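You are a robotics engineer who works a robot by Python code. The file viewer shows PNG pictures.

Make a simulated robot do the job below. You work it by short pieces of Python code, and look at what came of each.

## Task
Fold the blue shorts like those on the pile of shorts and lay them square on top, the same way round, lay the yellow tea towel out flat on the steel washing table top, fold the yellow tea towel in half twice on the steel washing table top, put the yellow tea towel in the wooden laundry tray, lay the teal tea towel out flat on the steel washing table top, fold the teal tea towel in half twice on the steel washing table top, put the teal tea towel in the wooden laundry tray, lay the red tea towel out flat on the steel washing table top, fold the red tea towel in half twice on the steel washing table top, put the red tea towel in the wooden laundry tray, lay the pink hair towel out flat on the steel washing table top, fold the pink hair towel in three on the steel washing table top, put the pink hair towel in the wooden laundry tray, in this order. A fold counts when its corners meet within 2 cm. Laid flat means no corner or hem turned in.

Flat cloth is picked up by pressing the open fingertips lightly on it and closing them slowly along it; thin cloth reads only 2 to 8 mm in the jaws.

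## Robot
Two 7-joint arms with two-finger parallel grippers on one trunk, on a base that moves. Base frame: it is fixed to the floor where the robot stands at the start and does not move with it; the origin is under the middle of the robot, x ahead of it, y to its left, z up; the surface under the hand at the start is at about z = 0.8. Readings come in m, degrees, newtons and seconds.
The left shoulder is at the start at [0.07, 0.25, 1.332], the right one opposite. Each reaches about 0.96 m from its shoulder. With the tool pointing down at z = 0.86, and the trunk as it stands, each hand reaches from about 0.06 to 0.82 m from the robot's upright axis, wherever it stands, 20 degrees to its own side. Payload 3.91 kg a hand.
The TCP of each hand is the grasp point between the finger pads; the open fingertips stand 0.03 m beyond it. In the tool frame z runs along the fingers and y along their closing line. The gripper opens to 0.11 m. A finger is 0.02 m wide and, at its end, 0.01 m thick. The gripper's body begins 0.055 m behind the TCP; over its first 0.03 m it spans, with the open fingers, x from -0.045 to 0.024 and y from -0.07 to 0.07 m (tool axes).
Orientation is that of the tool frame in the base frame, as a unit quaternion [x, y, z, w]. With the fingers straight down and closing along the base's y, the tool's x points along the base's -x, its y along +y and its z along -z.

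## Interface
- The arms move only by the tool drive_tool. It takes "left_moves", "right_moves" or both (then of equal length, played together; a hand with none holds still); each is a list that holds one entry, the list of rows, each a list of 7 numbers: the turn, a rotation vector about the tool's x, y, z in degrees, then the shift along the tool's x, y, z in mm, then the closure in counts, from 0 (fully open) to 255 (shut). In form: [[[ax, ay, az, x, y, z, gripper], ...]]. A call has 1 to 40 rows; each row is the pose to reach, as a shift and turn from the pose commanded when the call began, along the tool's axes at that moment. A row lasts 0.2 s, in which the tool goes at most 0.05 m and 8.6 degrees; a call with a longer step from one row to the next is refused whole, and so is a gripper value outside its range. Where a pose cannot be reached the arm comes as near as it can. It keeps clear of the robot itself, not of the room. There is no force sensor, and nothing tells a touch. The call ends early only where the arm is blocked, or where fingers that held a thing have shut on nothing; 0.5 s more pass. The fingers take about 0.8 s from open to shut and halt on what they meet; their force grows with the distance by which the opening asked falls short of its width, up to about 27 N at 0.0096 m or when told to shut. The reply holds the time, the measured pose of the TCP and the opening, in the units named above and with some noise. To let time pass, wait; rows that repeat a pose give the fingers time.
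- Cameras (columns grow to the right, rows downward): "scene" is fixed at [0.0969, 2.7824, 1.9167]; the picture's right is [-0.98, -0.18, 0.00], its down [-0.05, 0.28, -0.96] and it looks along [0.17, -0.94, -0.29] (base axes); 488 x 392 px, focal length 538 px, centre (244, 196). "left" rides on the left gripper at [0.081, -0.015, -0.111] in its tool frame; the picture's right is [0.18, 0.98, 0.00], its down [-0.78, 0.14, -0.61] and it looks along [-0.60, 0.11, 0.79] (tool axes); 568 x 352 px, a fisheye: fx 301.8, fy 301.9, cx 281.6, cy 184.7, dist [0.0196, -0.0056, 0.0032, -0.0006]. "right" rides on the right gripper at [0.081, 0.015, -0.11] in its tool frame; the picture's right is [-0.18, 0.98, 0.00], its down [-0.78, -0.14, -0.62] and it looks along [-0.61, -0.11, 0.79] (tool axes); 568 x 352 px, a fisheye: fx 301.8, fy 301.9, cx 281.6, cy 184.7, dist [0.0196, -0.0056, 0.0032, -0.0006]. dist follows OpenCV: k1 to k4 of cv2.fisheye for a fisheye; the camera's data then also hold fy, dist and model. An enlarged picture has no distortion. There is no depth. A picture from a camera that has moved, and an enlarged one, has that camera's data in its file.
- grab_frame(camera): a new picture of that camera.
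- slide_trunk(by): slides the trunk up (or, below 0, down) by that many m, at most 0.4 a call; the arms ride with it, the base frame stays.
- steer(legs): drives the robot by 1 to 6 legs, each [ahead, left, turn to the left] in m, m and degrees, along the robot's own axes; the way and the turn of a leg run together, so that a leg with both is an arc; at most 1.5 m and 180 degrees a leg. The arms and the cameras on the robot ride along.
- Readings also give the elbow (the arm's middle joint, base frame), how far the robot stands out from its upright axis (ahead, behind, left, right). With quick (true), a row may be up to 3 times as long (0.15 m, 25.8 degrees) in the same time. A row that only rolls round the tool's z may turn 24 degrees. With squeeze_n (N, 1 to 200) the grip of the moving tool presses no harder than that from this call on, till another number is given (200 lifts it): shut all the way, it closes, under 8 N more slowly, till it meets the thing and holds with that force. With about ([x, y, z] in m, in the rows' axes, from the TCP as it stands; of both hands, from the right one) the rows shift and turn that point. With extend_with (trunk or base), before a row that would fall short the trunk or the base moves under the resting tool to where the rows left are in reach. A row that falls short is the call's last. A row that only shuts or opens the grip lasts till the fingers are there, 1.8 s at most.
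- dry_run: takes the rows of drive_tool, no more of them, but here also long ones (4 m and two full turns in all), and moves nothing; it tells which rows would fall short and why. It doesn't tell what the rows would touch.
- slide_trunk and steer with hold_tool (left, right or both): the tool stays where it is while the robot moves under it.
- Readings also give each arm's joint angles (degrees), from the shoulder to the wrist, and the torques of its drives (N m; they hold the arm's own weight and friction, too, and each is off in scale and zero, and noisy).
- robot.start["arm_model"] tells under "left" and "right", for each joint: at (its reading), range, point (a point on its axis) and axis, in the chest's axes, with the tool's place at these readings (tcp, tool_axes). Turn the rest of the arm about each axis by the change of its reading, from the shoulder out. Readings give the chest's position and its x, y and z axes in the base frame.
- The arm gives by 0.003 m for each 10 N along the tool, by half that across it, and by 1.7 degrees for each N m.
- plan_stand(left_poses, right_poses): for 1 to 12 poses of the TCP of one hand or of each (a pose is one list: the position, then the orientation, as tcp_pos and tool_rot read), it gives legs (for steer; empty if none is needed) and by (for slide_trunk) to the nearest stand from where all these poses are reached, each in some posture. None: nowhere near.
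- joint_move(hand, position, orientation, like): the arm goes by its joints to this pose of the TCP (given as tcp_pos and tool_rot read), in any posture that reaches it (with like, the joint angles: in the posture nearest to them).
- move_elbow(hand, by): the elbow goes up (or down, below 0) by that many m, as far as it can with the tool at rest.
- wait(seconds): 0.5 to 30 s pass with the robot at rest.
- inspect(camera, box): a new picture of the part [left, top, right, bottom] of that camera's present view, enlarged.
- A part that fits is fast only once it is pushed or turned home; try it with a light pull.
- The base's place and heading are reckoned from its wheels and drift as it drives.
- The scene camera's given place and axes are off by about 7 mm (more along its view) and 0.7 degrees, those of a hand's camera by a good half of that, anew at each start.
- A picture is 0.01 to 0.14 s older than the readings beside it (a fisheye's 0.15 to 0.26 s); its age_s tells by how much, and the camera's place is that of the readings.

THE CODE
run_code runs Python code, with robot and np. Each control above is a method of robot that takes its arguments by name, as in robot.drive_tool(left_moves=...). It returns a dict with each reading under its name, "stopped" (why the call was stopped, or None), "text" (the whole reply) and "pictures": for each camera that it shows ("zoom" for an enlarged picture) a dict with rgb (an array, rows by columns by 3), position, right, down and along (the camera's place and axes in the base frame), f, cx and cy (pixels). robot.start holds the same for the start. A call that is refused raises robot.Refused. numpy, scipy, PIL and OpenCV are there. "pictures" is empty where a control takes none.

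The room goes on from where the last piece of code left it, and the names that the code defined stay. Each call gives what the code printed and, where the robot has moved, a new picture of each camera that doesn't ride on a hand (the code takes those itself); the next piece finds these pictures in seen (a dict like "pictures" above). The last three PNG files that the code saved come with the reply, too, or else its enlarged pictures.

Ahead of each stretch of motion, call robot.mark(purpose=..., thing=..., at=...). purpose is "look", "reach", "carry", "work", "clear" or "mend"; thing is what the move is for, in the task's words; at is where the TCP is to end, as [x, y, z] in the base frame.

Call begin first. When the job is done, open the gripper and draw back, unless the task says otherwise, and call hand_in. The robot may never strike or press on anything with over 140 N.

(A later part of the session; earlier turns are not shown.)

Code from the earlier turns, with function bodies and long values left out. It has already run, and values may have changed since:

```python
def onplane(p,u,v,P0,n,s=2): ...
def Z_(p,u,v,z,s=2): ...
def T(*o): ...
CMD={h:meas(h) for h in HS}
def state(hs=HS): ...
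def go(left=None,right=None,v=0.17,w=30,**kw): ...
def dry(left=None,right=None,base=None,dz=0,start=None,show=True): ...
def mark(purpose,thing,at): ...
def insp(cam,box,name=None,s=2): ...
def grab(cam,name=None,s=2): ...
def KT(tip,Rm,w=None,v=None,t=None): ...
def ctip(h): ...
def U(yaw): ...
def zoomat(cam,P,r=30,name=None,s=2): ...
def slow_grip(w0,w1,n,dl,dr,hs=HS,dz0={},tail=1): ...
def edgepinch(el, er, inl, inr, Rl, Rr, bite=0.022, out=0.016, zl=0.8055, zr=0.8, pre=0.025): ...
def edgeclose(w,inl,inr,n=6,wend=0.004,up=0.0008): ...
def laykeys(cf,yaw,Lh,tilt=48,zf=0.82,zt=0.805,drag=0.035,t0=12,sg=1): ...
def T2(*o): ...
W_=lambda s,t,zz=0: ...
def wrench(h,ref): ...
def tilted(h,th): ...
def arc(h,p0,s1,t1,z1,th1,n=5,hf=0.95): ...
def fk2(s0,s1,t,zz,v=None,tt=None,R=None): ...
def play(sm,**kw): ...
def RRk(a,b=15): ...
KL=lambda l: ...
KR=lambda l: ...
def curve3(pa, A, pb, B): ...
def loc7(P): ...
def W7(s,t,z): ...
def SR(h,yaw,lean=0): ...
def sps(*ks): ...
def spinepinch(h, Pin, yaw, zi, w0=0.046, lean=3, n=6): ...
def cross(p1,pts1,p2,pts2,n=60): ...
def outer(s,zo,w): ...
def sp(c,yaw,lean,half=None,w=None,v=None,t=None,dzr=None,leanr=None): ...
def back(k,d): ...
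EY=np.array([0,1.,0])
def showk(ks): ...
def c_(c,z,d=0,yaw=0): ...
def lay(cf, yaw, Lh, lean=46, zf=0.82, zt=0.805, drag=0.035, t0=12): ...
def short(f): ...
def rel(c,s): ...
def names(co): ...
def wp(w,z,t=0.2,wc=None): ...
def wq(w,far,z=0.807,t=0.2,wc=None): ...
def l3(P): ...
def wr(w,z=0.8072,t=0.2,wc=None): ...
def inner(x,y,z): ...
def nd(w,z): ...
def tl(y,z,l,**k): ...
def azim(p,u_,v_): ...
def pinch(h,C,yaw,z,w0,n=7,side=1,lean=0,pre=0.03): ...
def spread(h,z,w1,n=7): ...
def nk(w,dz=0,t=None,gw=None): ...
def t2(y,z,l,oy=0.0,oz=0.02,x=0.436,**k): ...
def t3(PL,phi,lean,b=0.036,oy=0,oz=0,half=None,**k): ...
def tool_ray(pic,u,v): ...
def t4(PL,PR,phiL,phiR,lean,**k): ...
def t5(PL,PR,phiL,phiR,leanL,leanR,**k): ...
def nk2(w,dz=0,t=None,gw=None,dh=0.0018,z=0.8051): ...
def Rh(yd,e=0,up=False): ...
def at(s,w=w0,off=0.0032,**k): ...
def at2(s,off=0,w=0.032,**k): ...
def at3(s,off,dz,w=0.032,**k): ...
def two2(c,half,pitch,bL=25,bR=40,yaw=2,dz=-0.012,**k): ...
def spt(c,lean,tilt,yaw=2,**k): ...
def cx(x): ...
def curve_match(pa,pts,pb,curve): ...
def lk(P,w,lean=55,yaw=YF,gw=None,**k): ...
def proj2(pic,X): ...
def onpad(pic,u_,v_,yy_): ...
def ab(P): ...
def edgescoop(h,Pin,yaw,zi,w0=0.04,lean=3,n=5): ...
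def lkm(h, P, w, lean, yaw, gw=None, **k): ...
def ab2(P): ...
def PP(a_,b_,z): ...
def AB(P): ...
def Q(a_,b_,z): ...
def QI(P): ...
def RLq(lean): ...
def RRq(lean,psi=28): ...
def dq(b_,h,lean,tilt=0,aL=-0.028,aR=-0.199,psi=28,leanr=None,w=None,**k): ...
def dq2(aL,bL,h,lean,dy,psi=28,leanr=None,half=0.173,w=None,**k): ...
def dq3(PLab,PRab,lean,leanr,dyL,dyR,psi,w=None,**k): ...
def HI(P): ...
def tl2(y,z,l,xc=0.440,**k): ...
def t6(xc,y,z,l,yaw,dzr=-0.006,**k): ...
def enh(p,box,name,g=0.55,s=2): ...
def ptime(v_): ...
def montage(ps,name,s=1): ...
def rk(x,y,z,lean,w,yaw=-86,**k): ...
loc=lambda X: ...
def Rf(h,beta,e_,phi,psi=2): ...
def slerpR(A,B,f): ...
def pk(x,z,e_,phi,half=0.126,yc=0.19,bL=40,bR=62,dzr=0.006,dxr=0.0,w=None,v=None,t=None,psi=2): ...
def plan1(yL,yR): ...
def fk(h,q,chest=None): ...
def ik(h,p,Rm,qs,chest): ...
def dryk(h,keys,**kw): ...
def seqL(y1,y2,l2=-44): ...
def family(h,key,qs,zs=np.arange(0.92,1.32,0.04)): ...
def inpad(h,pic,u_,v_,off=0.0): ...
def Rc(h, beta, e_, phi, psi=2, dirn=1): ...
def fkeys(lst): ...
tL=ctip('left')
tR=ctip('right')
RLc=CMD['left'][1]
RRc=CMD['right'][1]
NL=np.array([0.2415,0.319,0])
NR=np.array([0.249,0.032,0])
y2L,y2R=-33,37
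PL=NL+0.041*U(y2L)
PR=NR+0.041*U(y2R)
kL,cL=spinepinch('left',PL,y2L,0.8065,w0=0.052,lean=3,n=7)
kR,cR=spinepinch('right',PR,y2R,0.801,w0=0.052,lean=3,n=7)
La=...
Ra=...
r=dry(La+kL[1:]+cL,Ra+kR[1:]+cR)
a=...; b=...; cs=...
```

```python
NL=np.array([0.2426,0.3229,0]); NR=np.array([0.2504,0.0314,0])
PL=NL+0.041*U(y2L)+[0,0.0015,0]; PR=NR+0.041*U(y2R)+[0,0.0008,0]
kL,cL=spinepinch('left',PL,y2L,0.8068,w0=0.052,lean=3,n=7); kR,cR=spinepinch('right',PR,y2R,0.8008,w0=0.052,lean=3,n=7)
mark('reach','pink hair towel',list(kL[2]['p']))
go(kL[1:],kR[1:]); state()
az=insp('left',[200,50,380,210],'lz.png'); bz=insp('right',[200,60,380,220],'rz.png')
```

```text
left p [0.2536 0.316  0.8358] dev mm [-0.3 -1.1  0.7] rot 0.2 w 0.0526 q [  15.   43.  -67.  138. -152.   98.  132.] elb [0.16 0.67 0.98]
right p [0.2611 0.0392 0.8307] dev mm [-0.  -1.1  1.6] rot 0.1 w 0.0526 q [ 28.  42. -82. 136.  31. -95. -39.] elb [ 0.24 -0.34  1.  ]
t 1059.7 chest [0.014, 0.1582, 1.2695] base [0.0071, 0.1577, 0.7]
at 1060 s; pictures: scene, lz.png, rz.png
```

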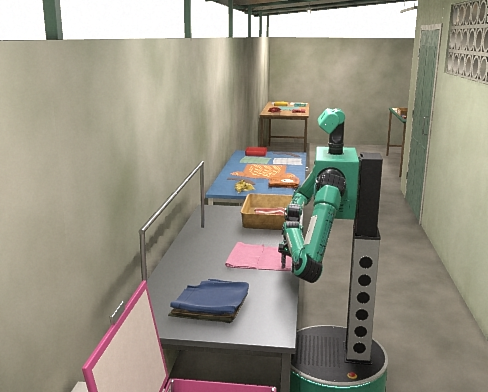

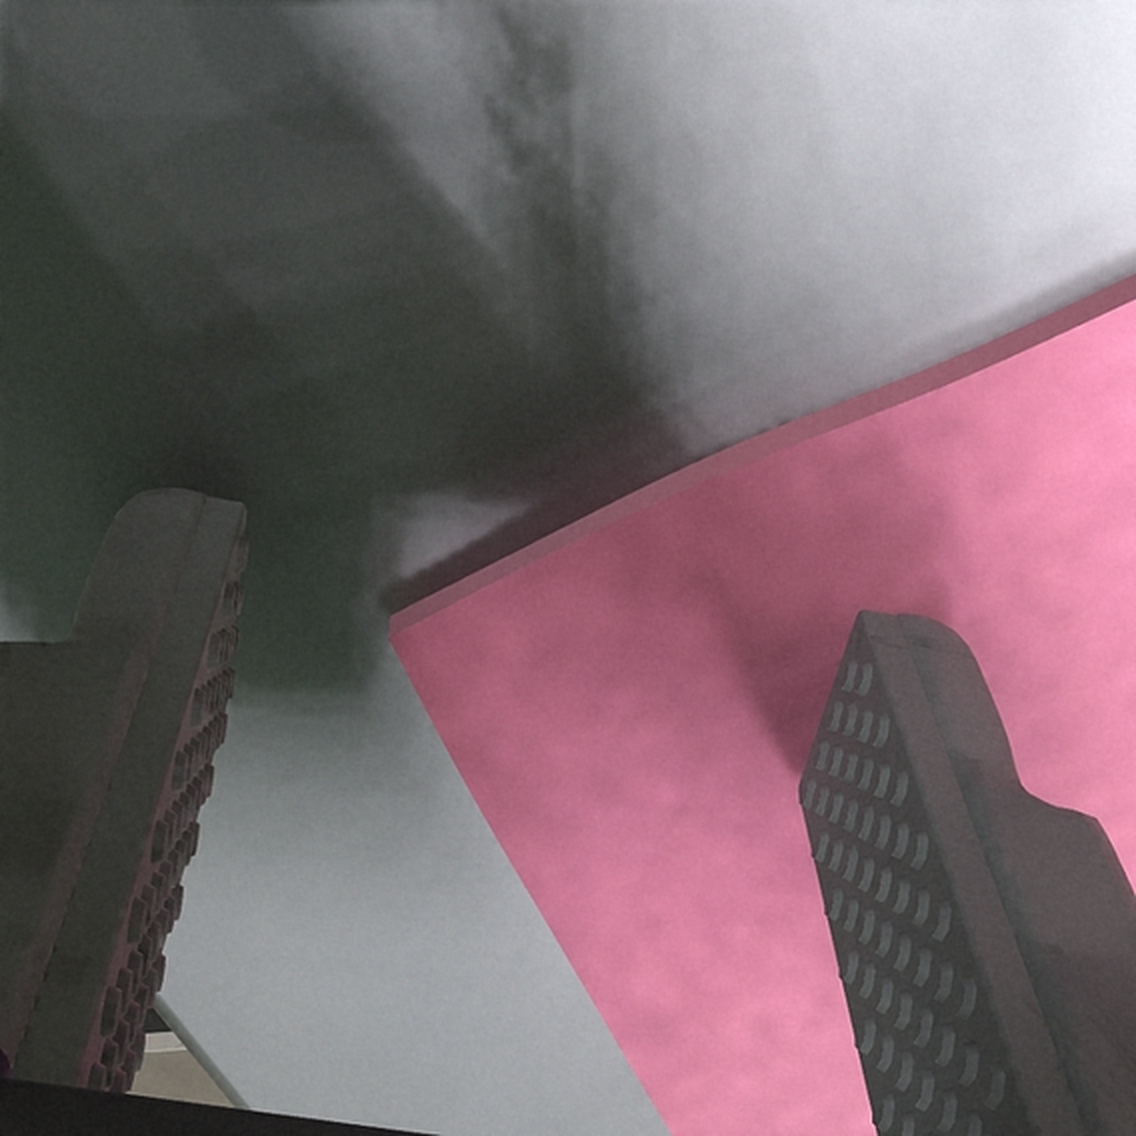

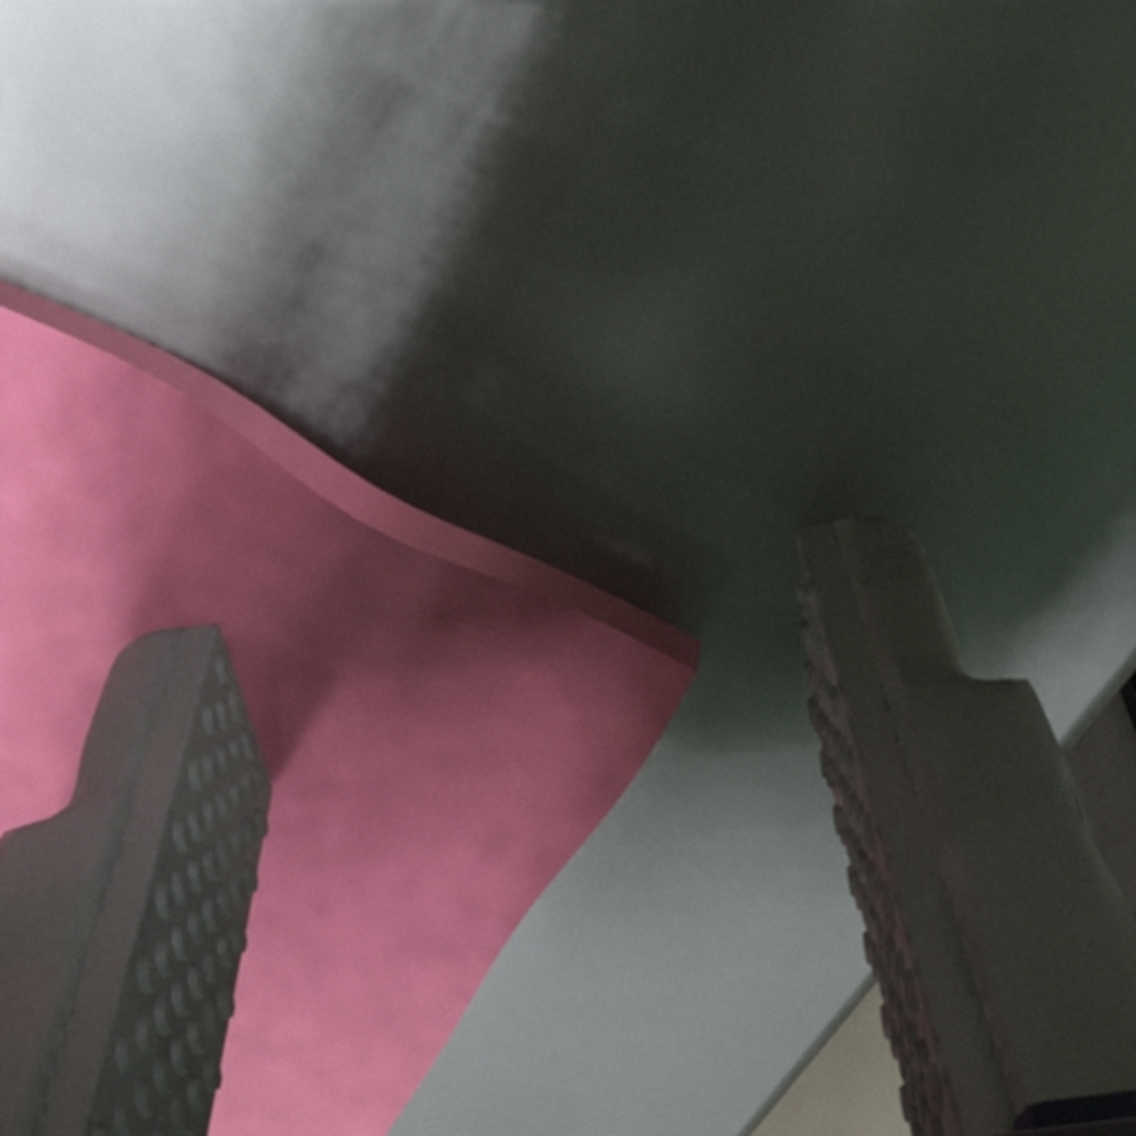

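```python
kL,cL=spinepinch('left',PL,y2L,0.8042,w0=0.052,lean=3,n=7); kR,cR=spinepinch('right',PR,y2R,0.7998,w0=0.052,lean=3,n=7)
mark('work','pink hair towel',[0.29,0.30,0.87])
La=[kL[2]]+cL+[KT(PL+[0.008,0,0.84],SR('left',-29,0),w=0,v=0.07)]; Ra=[kR[2]]+cR+[KT(PR+[0.008,0,0.834],SR('right',33,0),w=0,v=0.07)]
La[0]['t']=0.2; Ra[0]['t']=0.2
go(La,Ra); state()
az=insp('left',[200,50,380,210],'lz.png'); bz=insp('right',[200,60,380,220],'rz.png'); cs=insp('scene',[205,225,300,290],'s.png')
```

```text
left p [0.2843 0.3004 0.8703] dev mm [-0.7 -1.7  0.3] rot 0.2 w 0.0043 q [  26.   40.  -70.  137. -141.  104.  141.] elb [0.22 0.65 0.99]
right p [0.2917 0.0558 0.8634] dev mm [ 0.5 -1.1 -0.6] rot 0.3 w 0.0047 q [  32.   37.  -76.  134.   40. -102.  -36.] elb [ 0.27 -0.31  0.99]
t 1068.7 chest [0.0148, 0.1582, 1.2701] base [0.0071, 0.1577, 0.7]
at 1069 s; pictures: scene, lz.png, rz.png, s.png
```

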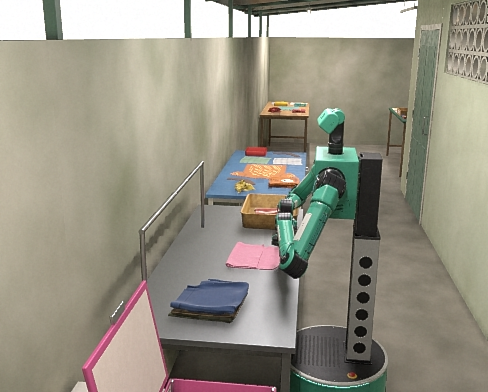

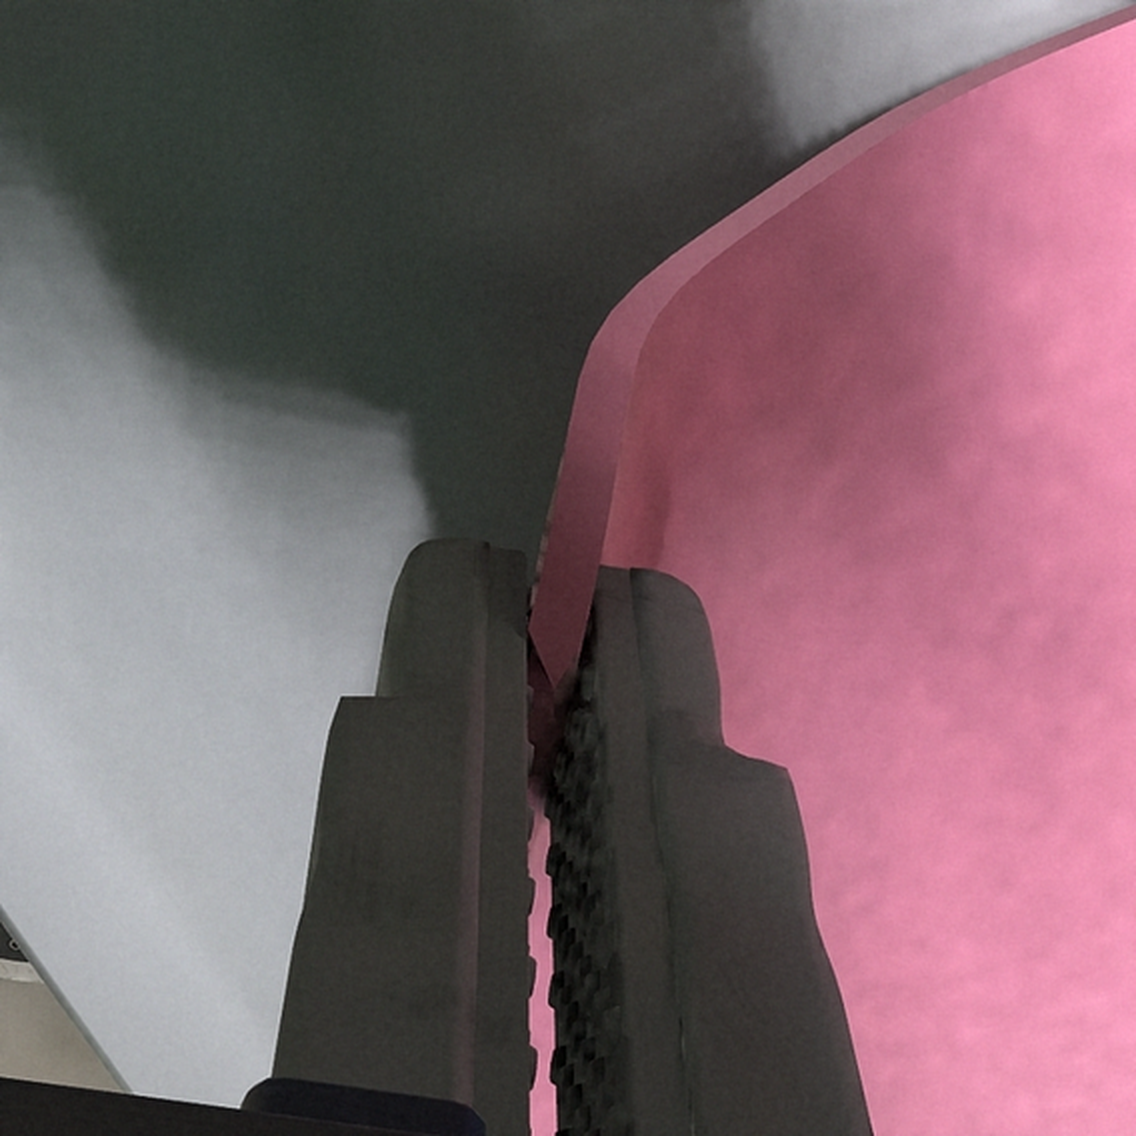

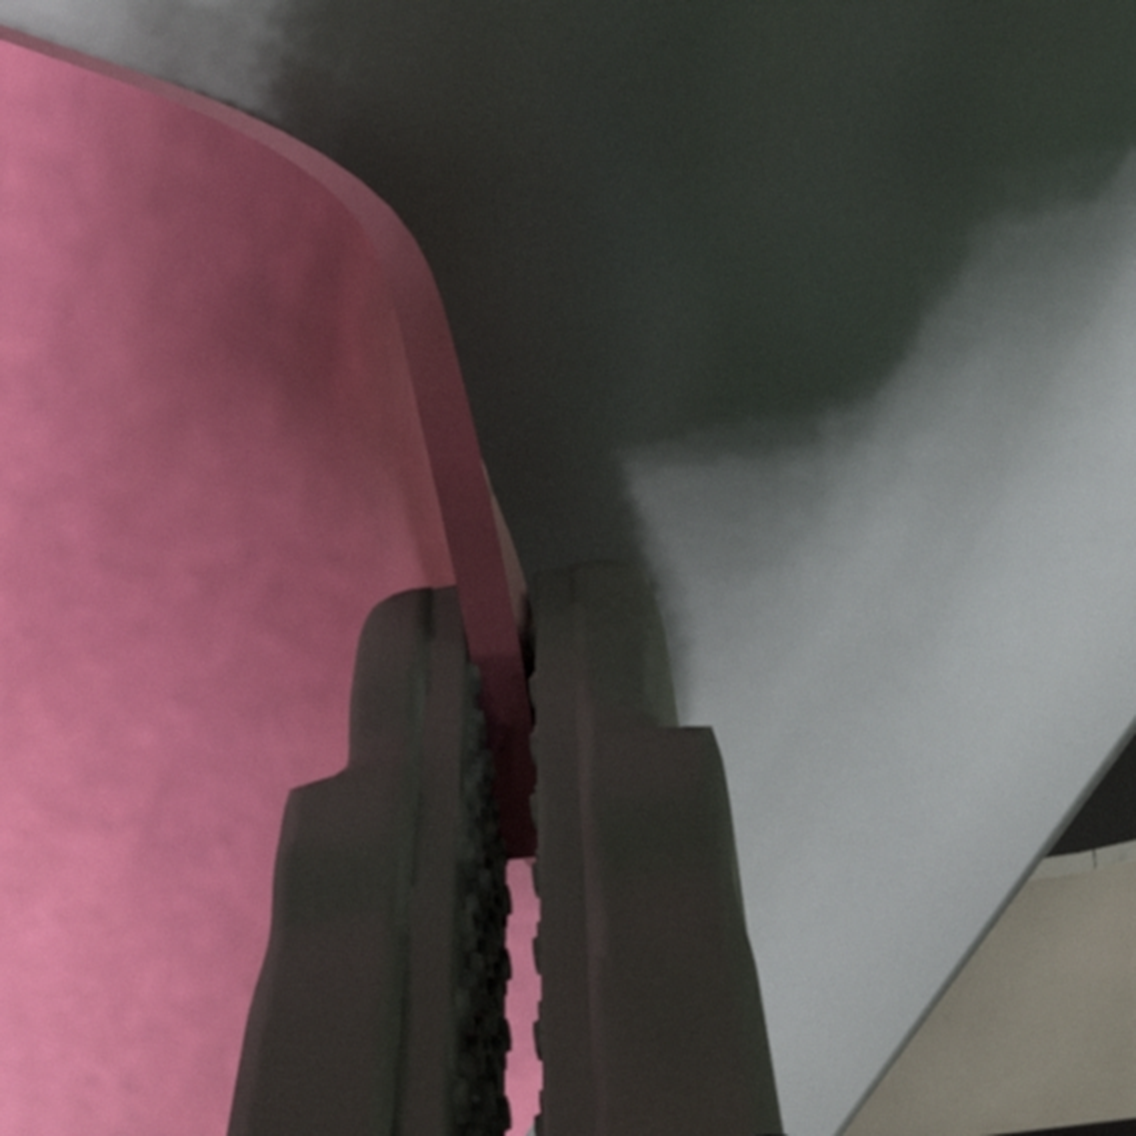

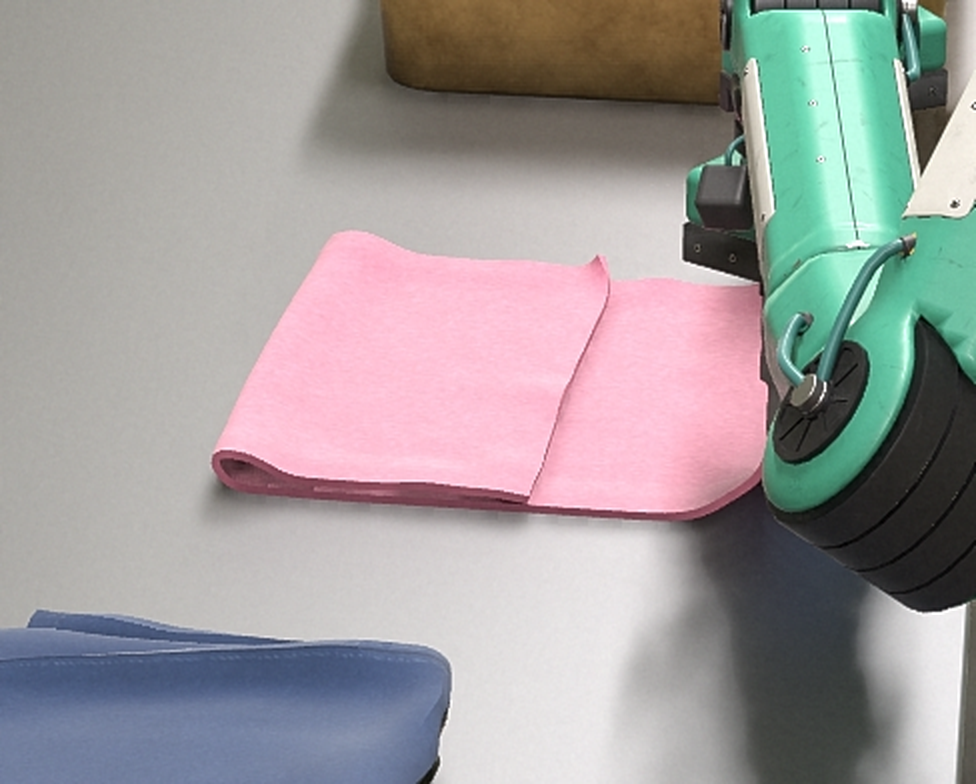

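```python
def gkeys(lst,yL_=0.329,yR_=0.055,dxr=0.0):
    La=[];Ra=[]
    for x_,z_,ph,e_,v_,ins in lst:
        dy=(x_-0.537)*np.tan(np.radians(2))
        La.append(KT([x_,yL_+dy-ins,z_],Rc('left',35,e_,ph,dirn=-1),v=v_))
        Ra.append(KT([x_+dxr,yR_+dy+ins*0.5,z_-0.006],Rc('right',35,e_,ph,dirn=-1),v=v_))
    return La,Ra
print(np.abs(Rc('left',35,90,0,dirn=-1)-SR('left',-33,0)).max(),np.abs(Rc('left',35,-46,180,dirn=-1)-SR('left',37,-44)).max())
La,Ra=gkeys([(0.32,0.88,35,60,0.1,0.010),(0.38,0.908,80,22,0.12,0.004),(0.44,0.898,118,-5,0.12,0.002),(0.495,0.866,152,-30,0.1,0),(0.529,0.838,180,-47,0.06,0)])
r=dry(La,Ra)
if 'every row' in r['text']:
    mark('work','pink hair towel',list(La[-1]['p']))
    go(La,Ra,v=0.12,w=30); state()
    a=grab('left','l.png'); b=grab('right','r.png'); cs=insp('scene',[205,225,300,290],'s.png')
```

```text
1.1102230246251565e-16 2.220446049250313e-16
19 rows: every row is in reach
left p [0.5453 0.3385 0.8601] dev mm [-0.1 -2.5  0.2] rot 0.2 w 0.0043 q [ 46.  29. -54.  74. -88. 102. 163.] elb [0.34 0.59 1.03]
right p [0.547  0.0447 0.8536] dev mm [ 0.8  1.2 -0.3] rot 0.3 w 0.0047 q [  47.   26.  -58.   73.   93. -100.  -16.] elb [ 0.36 -0.25  1.03]
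t 1073.0 chest [0.0172, 0.1583, 1.2709] base [0.0071, 0.1577, 0.7]
at 1073 s; pictures: scene, l.png, r.png, s.png
```

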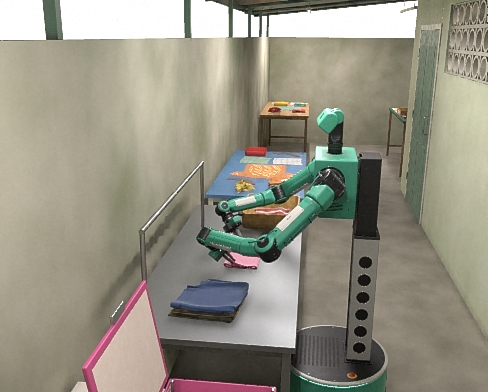

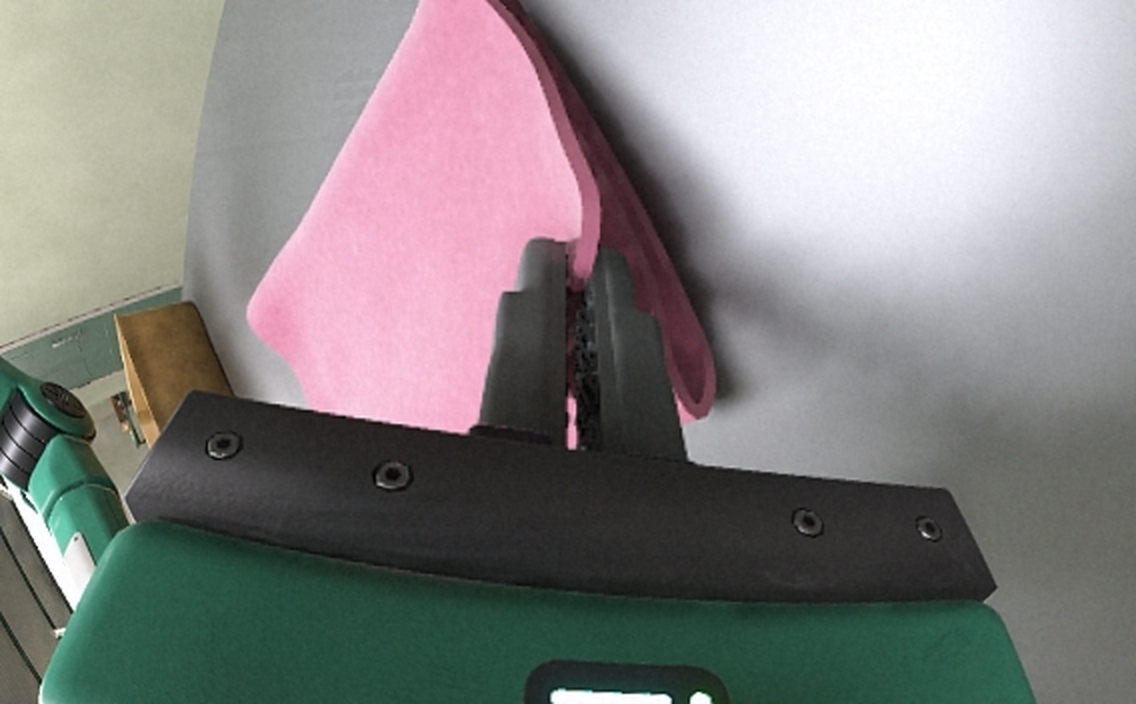

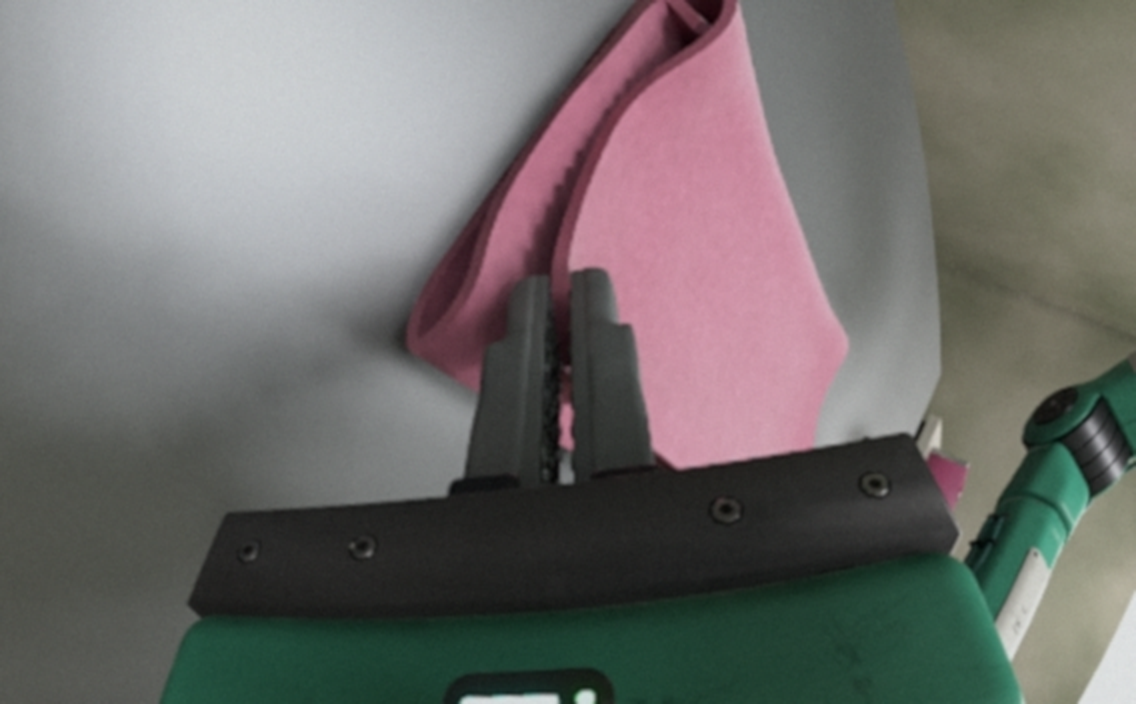

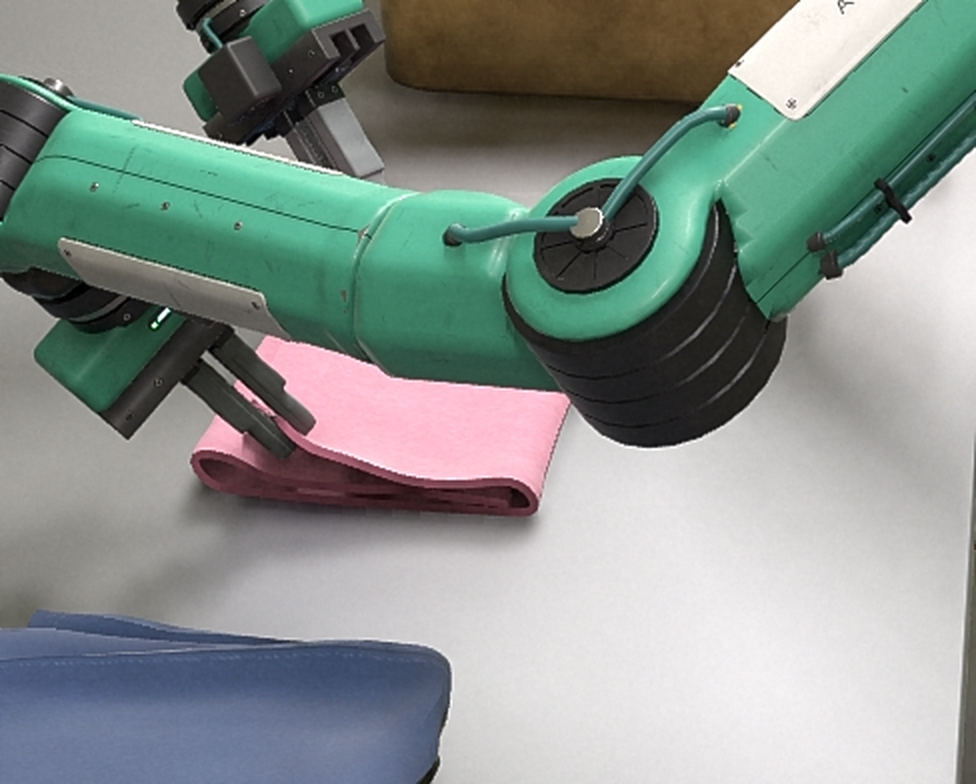

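```python
cs2=insp('scene',[219,250,263,278],'s.png'); az=insp('left',[240,90,380,230],'lz.png'); bz=insp('right',[180,0,400,200],'rz.png')
```

```text
at 1073 s; pictures: s.png, lz.png, rz.png
```

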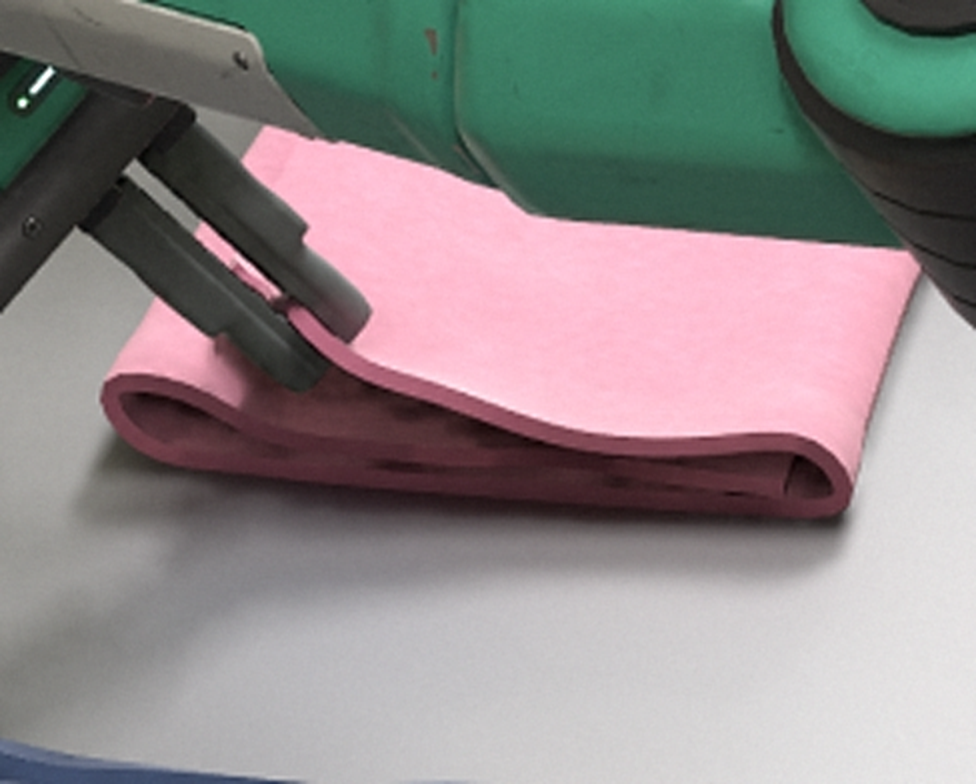

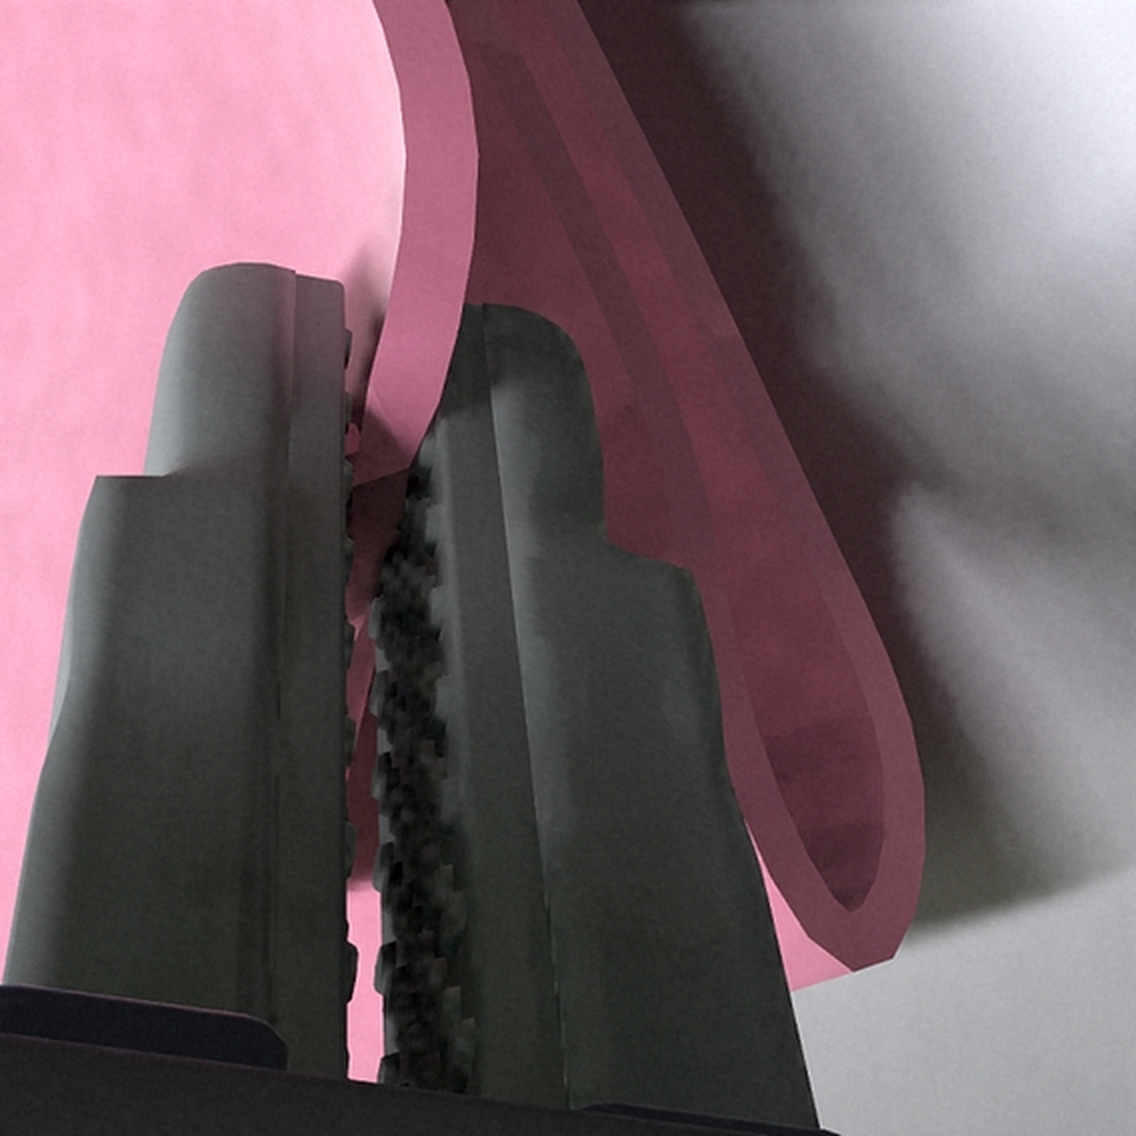

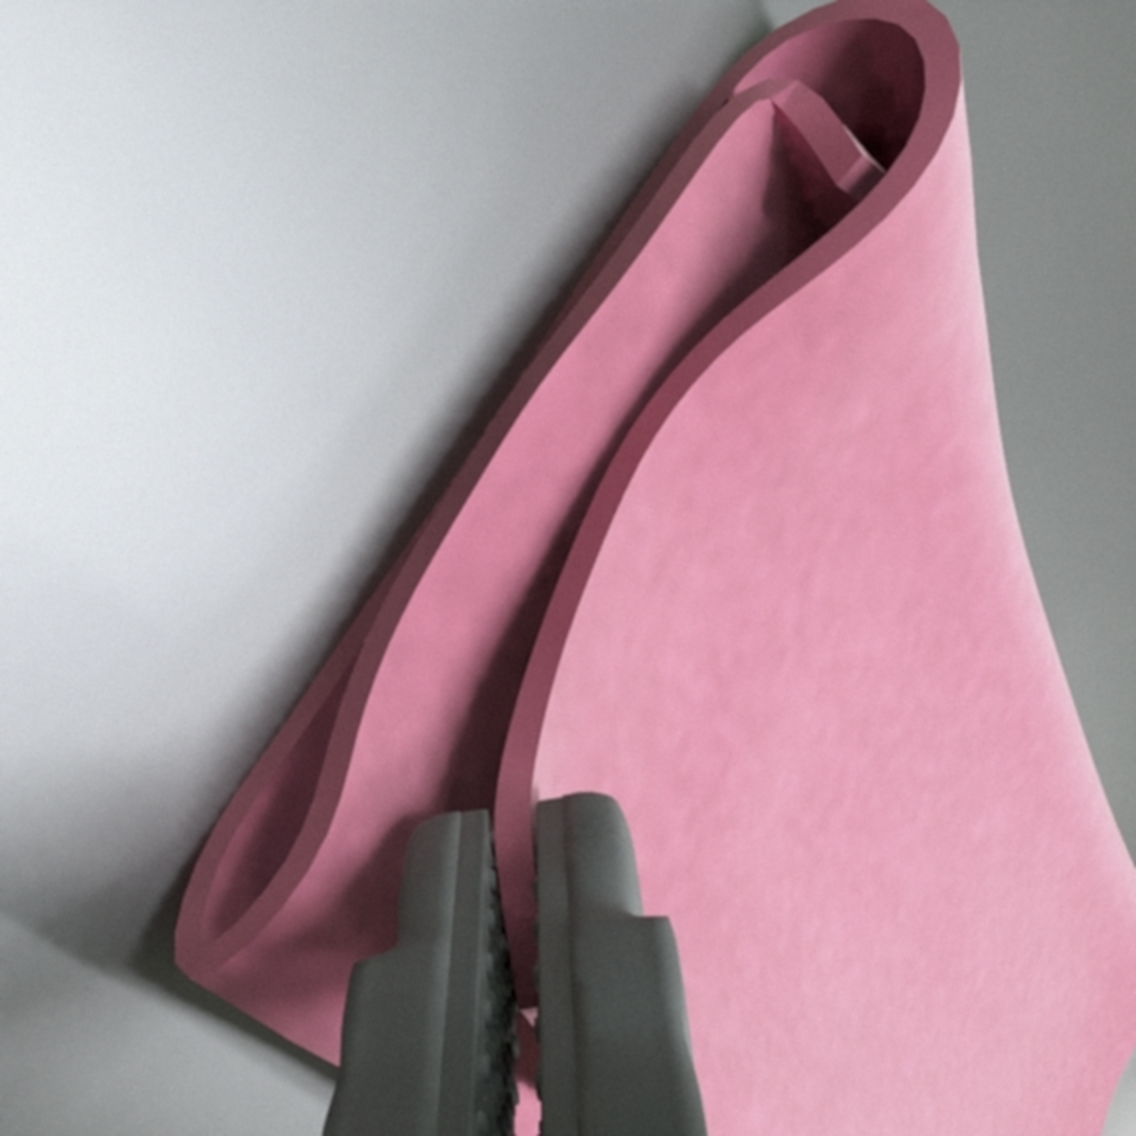

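```python
print('R apex1',np.round(Z_(bz,180,965,0.816),4),'R apex2',np.round(Z_(bz,905,-5,0.812),4),'inner kink',np.round(Z_(bz,780,85,0.808),4))
Pn=np.array([0,0.040,0]); 
for nm,(u_,v_) in [('apex1',(180,960)),('apex2',(915,5)),('loop top',(945,130)),('valley',(680,390)),('mid',(560,630)),('tipexit',(515,810)),('kink',(780,85)),('inner corner',(862,175)),('bottom',(720,100))]:
    print(nm,np.round(onplane(bz,u_,v_,Pn,EY),4))
print('L apex1',np.round(Z_(az,880,965,0.822),4))
print(ctip('left'),ctip('right'))
for nm,(u_,v_) in [('apex1',(101,400)),('apex2',(853,490)),('inner',(788,490)),('corner',(295,312)),('exit',(345,355))]:
    print(nm,np.round(onplane(cs2,u_,v_,[0,0.332,0],EY),4))
```

```text
R apex1 [0.5633 0.0289 0.816 ] R apex2 [0.3955 0.0521 0.812 ] inner kink [0.4187 0.0445 0.808 ]
apex1 [0.5637 0.04   0.8   ]
apex2 [0.4143 0.04   0.8285]
loop top [0.4348 0.04   0.8441]
valley [0.4717 0.04   0.8276]
mid [0.5058 0.04   0.8311]
tipexit [0.5284 0.04   0.84  ]
kink [0.4244 0.04   0.8138]
inner corner [0.4405 0.04   0.8359]
bottom [0.4256 0.04   0.8043]
L apex1 [0.5798 0.3294 0.822 ]
[0.529  0.3287 0.838 ] [0.529  0.0547 0.832 ]
apex1 [0.5917 0.332  0.8155]
apex2 [0.4195 0.332  0.8051]
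inner [0.4342 0.332  0.8041]
corner [0.5467 0.332  0.8401]
exit [0.5353 0.332  0.8303]
at 1073 s; pictures: none, as the robot has not moved
```

```python
def g2(xl,xr,z_,ph,e_,v_,yl=0.328,yr=0.054):
    return (KT([xl,yl+(xl-0.537)*0.035,z_],Rc('left',35,e_,ph,dirn=-1),v=v_),KT([xr,yr+(xr-0.537)*0.035,z_-0.006],Rc('right',35,e_,ph,dirn=-1),v=v_))
La,Ra=sps(g2(0.505,0.502,0.868,160,-35,0.07),g2(0.478,0.466,0.915,135,-18,0.07))
r=dry(La,Ra)
if 'every row' in r['text']:
    mark('work','pink hair towel',list(La[-1]['p']))
    go(La,Ra,v=0.08,w=25); state()
    a=grab('left','l.png'); b=grab('right','r.png'); cs2=insp('scene',[219,244,263,278],'s.png')
```

```text
8 rows: every row is in reach
left p [0.4872 0.3397 0.9383] dev mm [-0.2 -2.9  0.2] rot 0.5 w 0.0043 q [ 38.  42. -46. 102. -86.  90. 156.] elb [0.27 0.67 1.04]
right p [0.4768 0.0356 0.9312] dev mm [ 0.2  0.1 -0.9] rot 0.4 w 0.0043 q [ 38.  41. -50. 104.  92. -87. -22.] elb [ 0.29 -0.34  1.03]
t 1074.9 chest [0.0157, 0.158, 1.2709] base [0.0071, 0.1577, 0.7]
at 1075 s; pictures: scene, l.png, r.png, s.png
```

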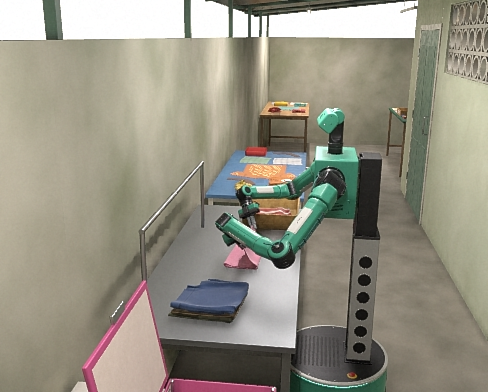

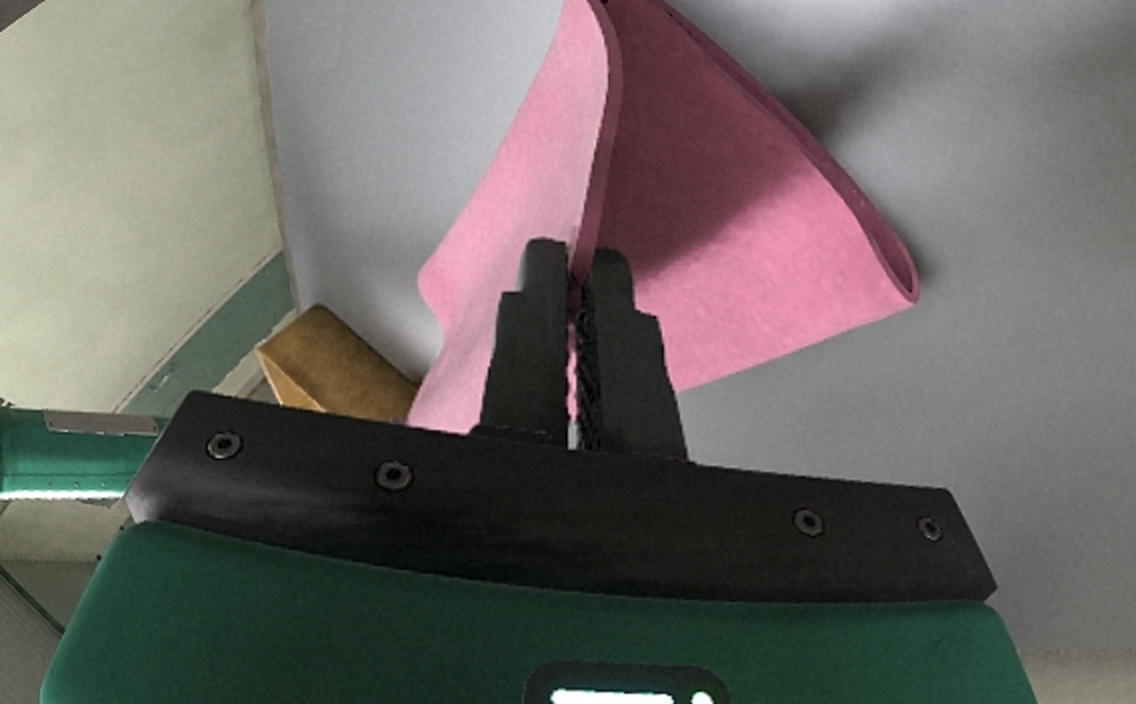

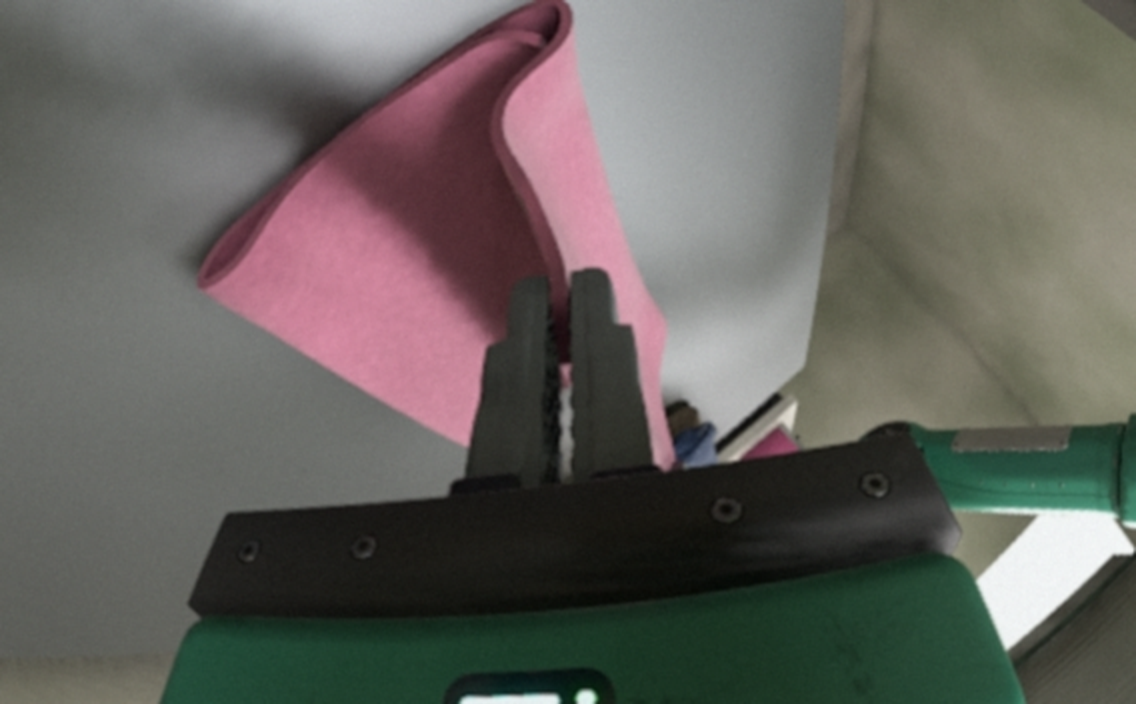

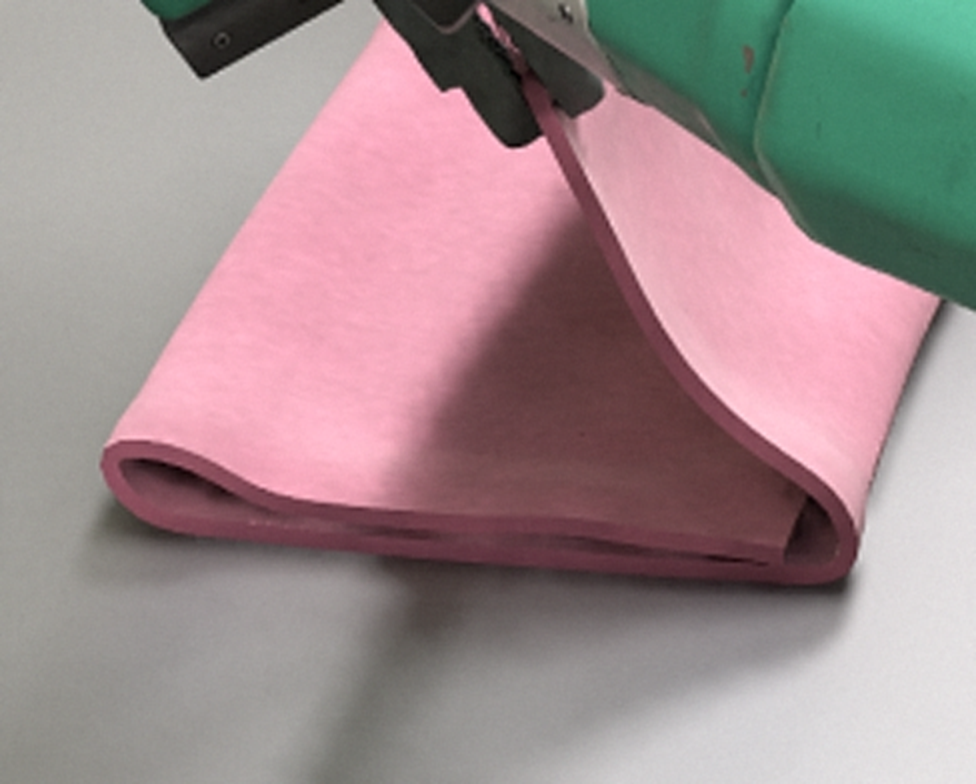

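```python
La,Ra=sps(g2(0.494,0.486,0.932,138,-20,0.05),g2(0.524,0.516,0.899,155,-31,0.06))
r=dry(La,Ra)
if 'every row' in r['text']:
    mark('work','pink hair towel',list(La[-1]['p']))
    go(La,Ra,v=0.06,w=25); state()
    a=grab('left','l.png'); b=grab('right','r.png'); cs2=insp('scene',[219,244,263,278],'s.png')
```

```text
7 rows: every row is in reach
left p [0.5362 0.3405 0.9225] dev mm [ 0.1 -2.3  0.6] rot 0.4 w 0.0043 q [ 44.  36. -50.  88. -86.  97. 160.] elb [0.32 0.63 1.04]
right p [0.5296 0.039  0.9156] dev mm [ 0.6  0.1 -0.3] rot 0.4 w 0.0047 q [ 44.  34. -53.  90.  94. -94. -18.] elb [ 0.34 -0.3   1.04]
t 1076.9 chest [0.017, 0.1582, 1.271] base [0.0071, 0.1577, 0.7]
at 1077 s; pictures: scene, l.png, r.png, s.png
```

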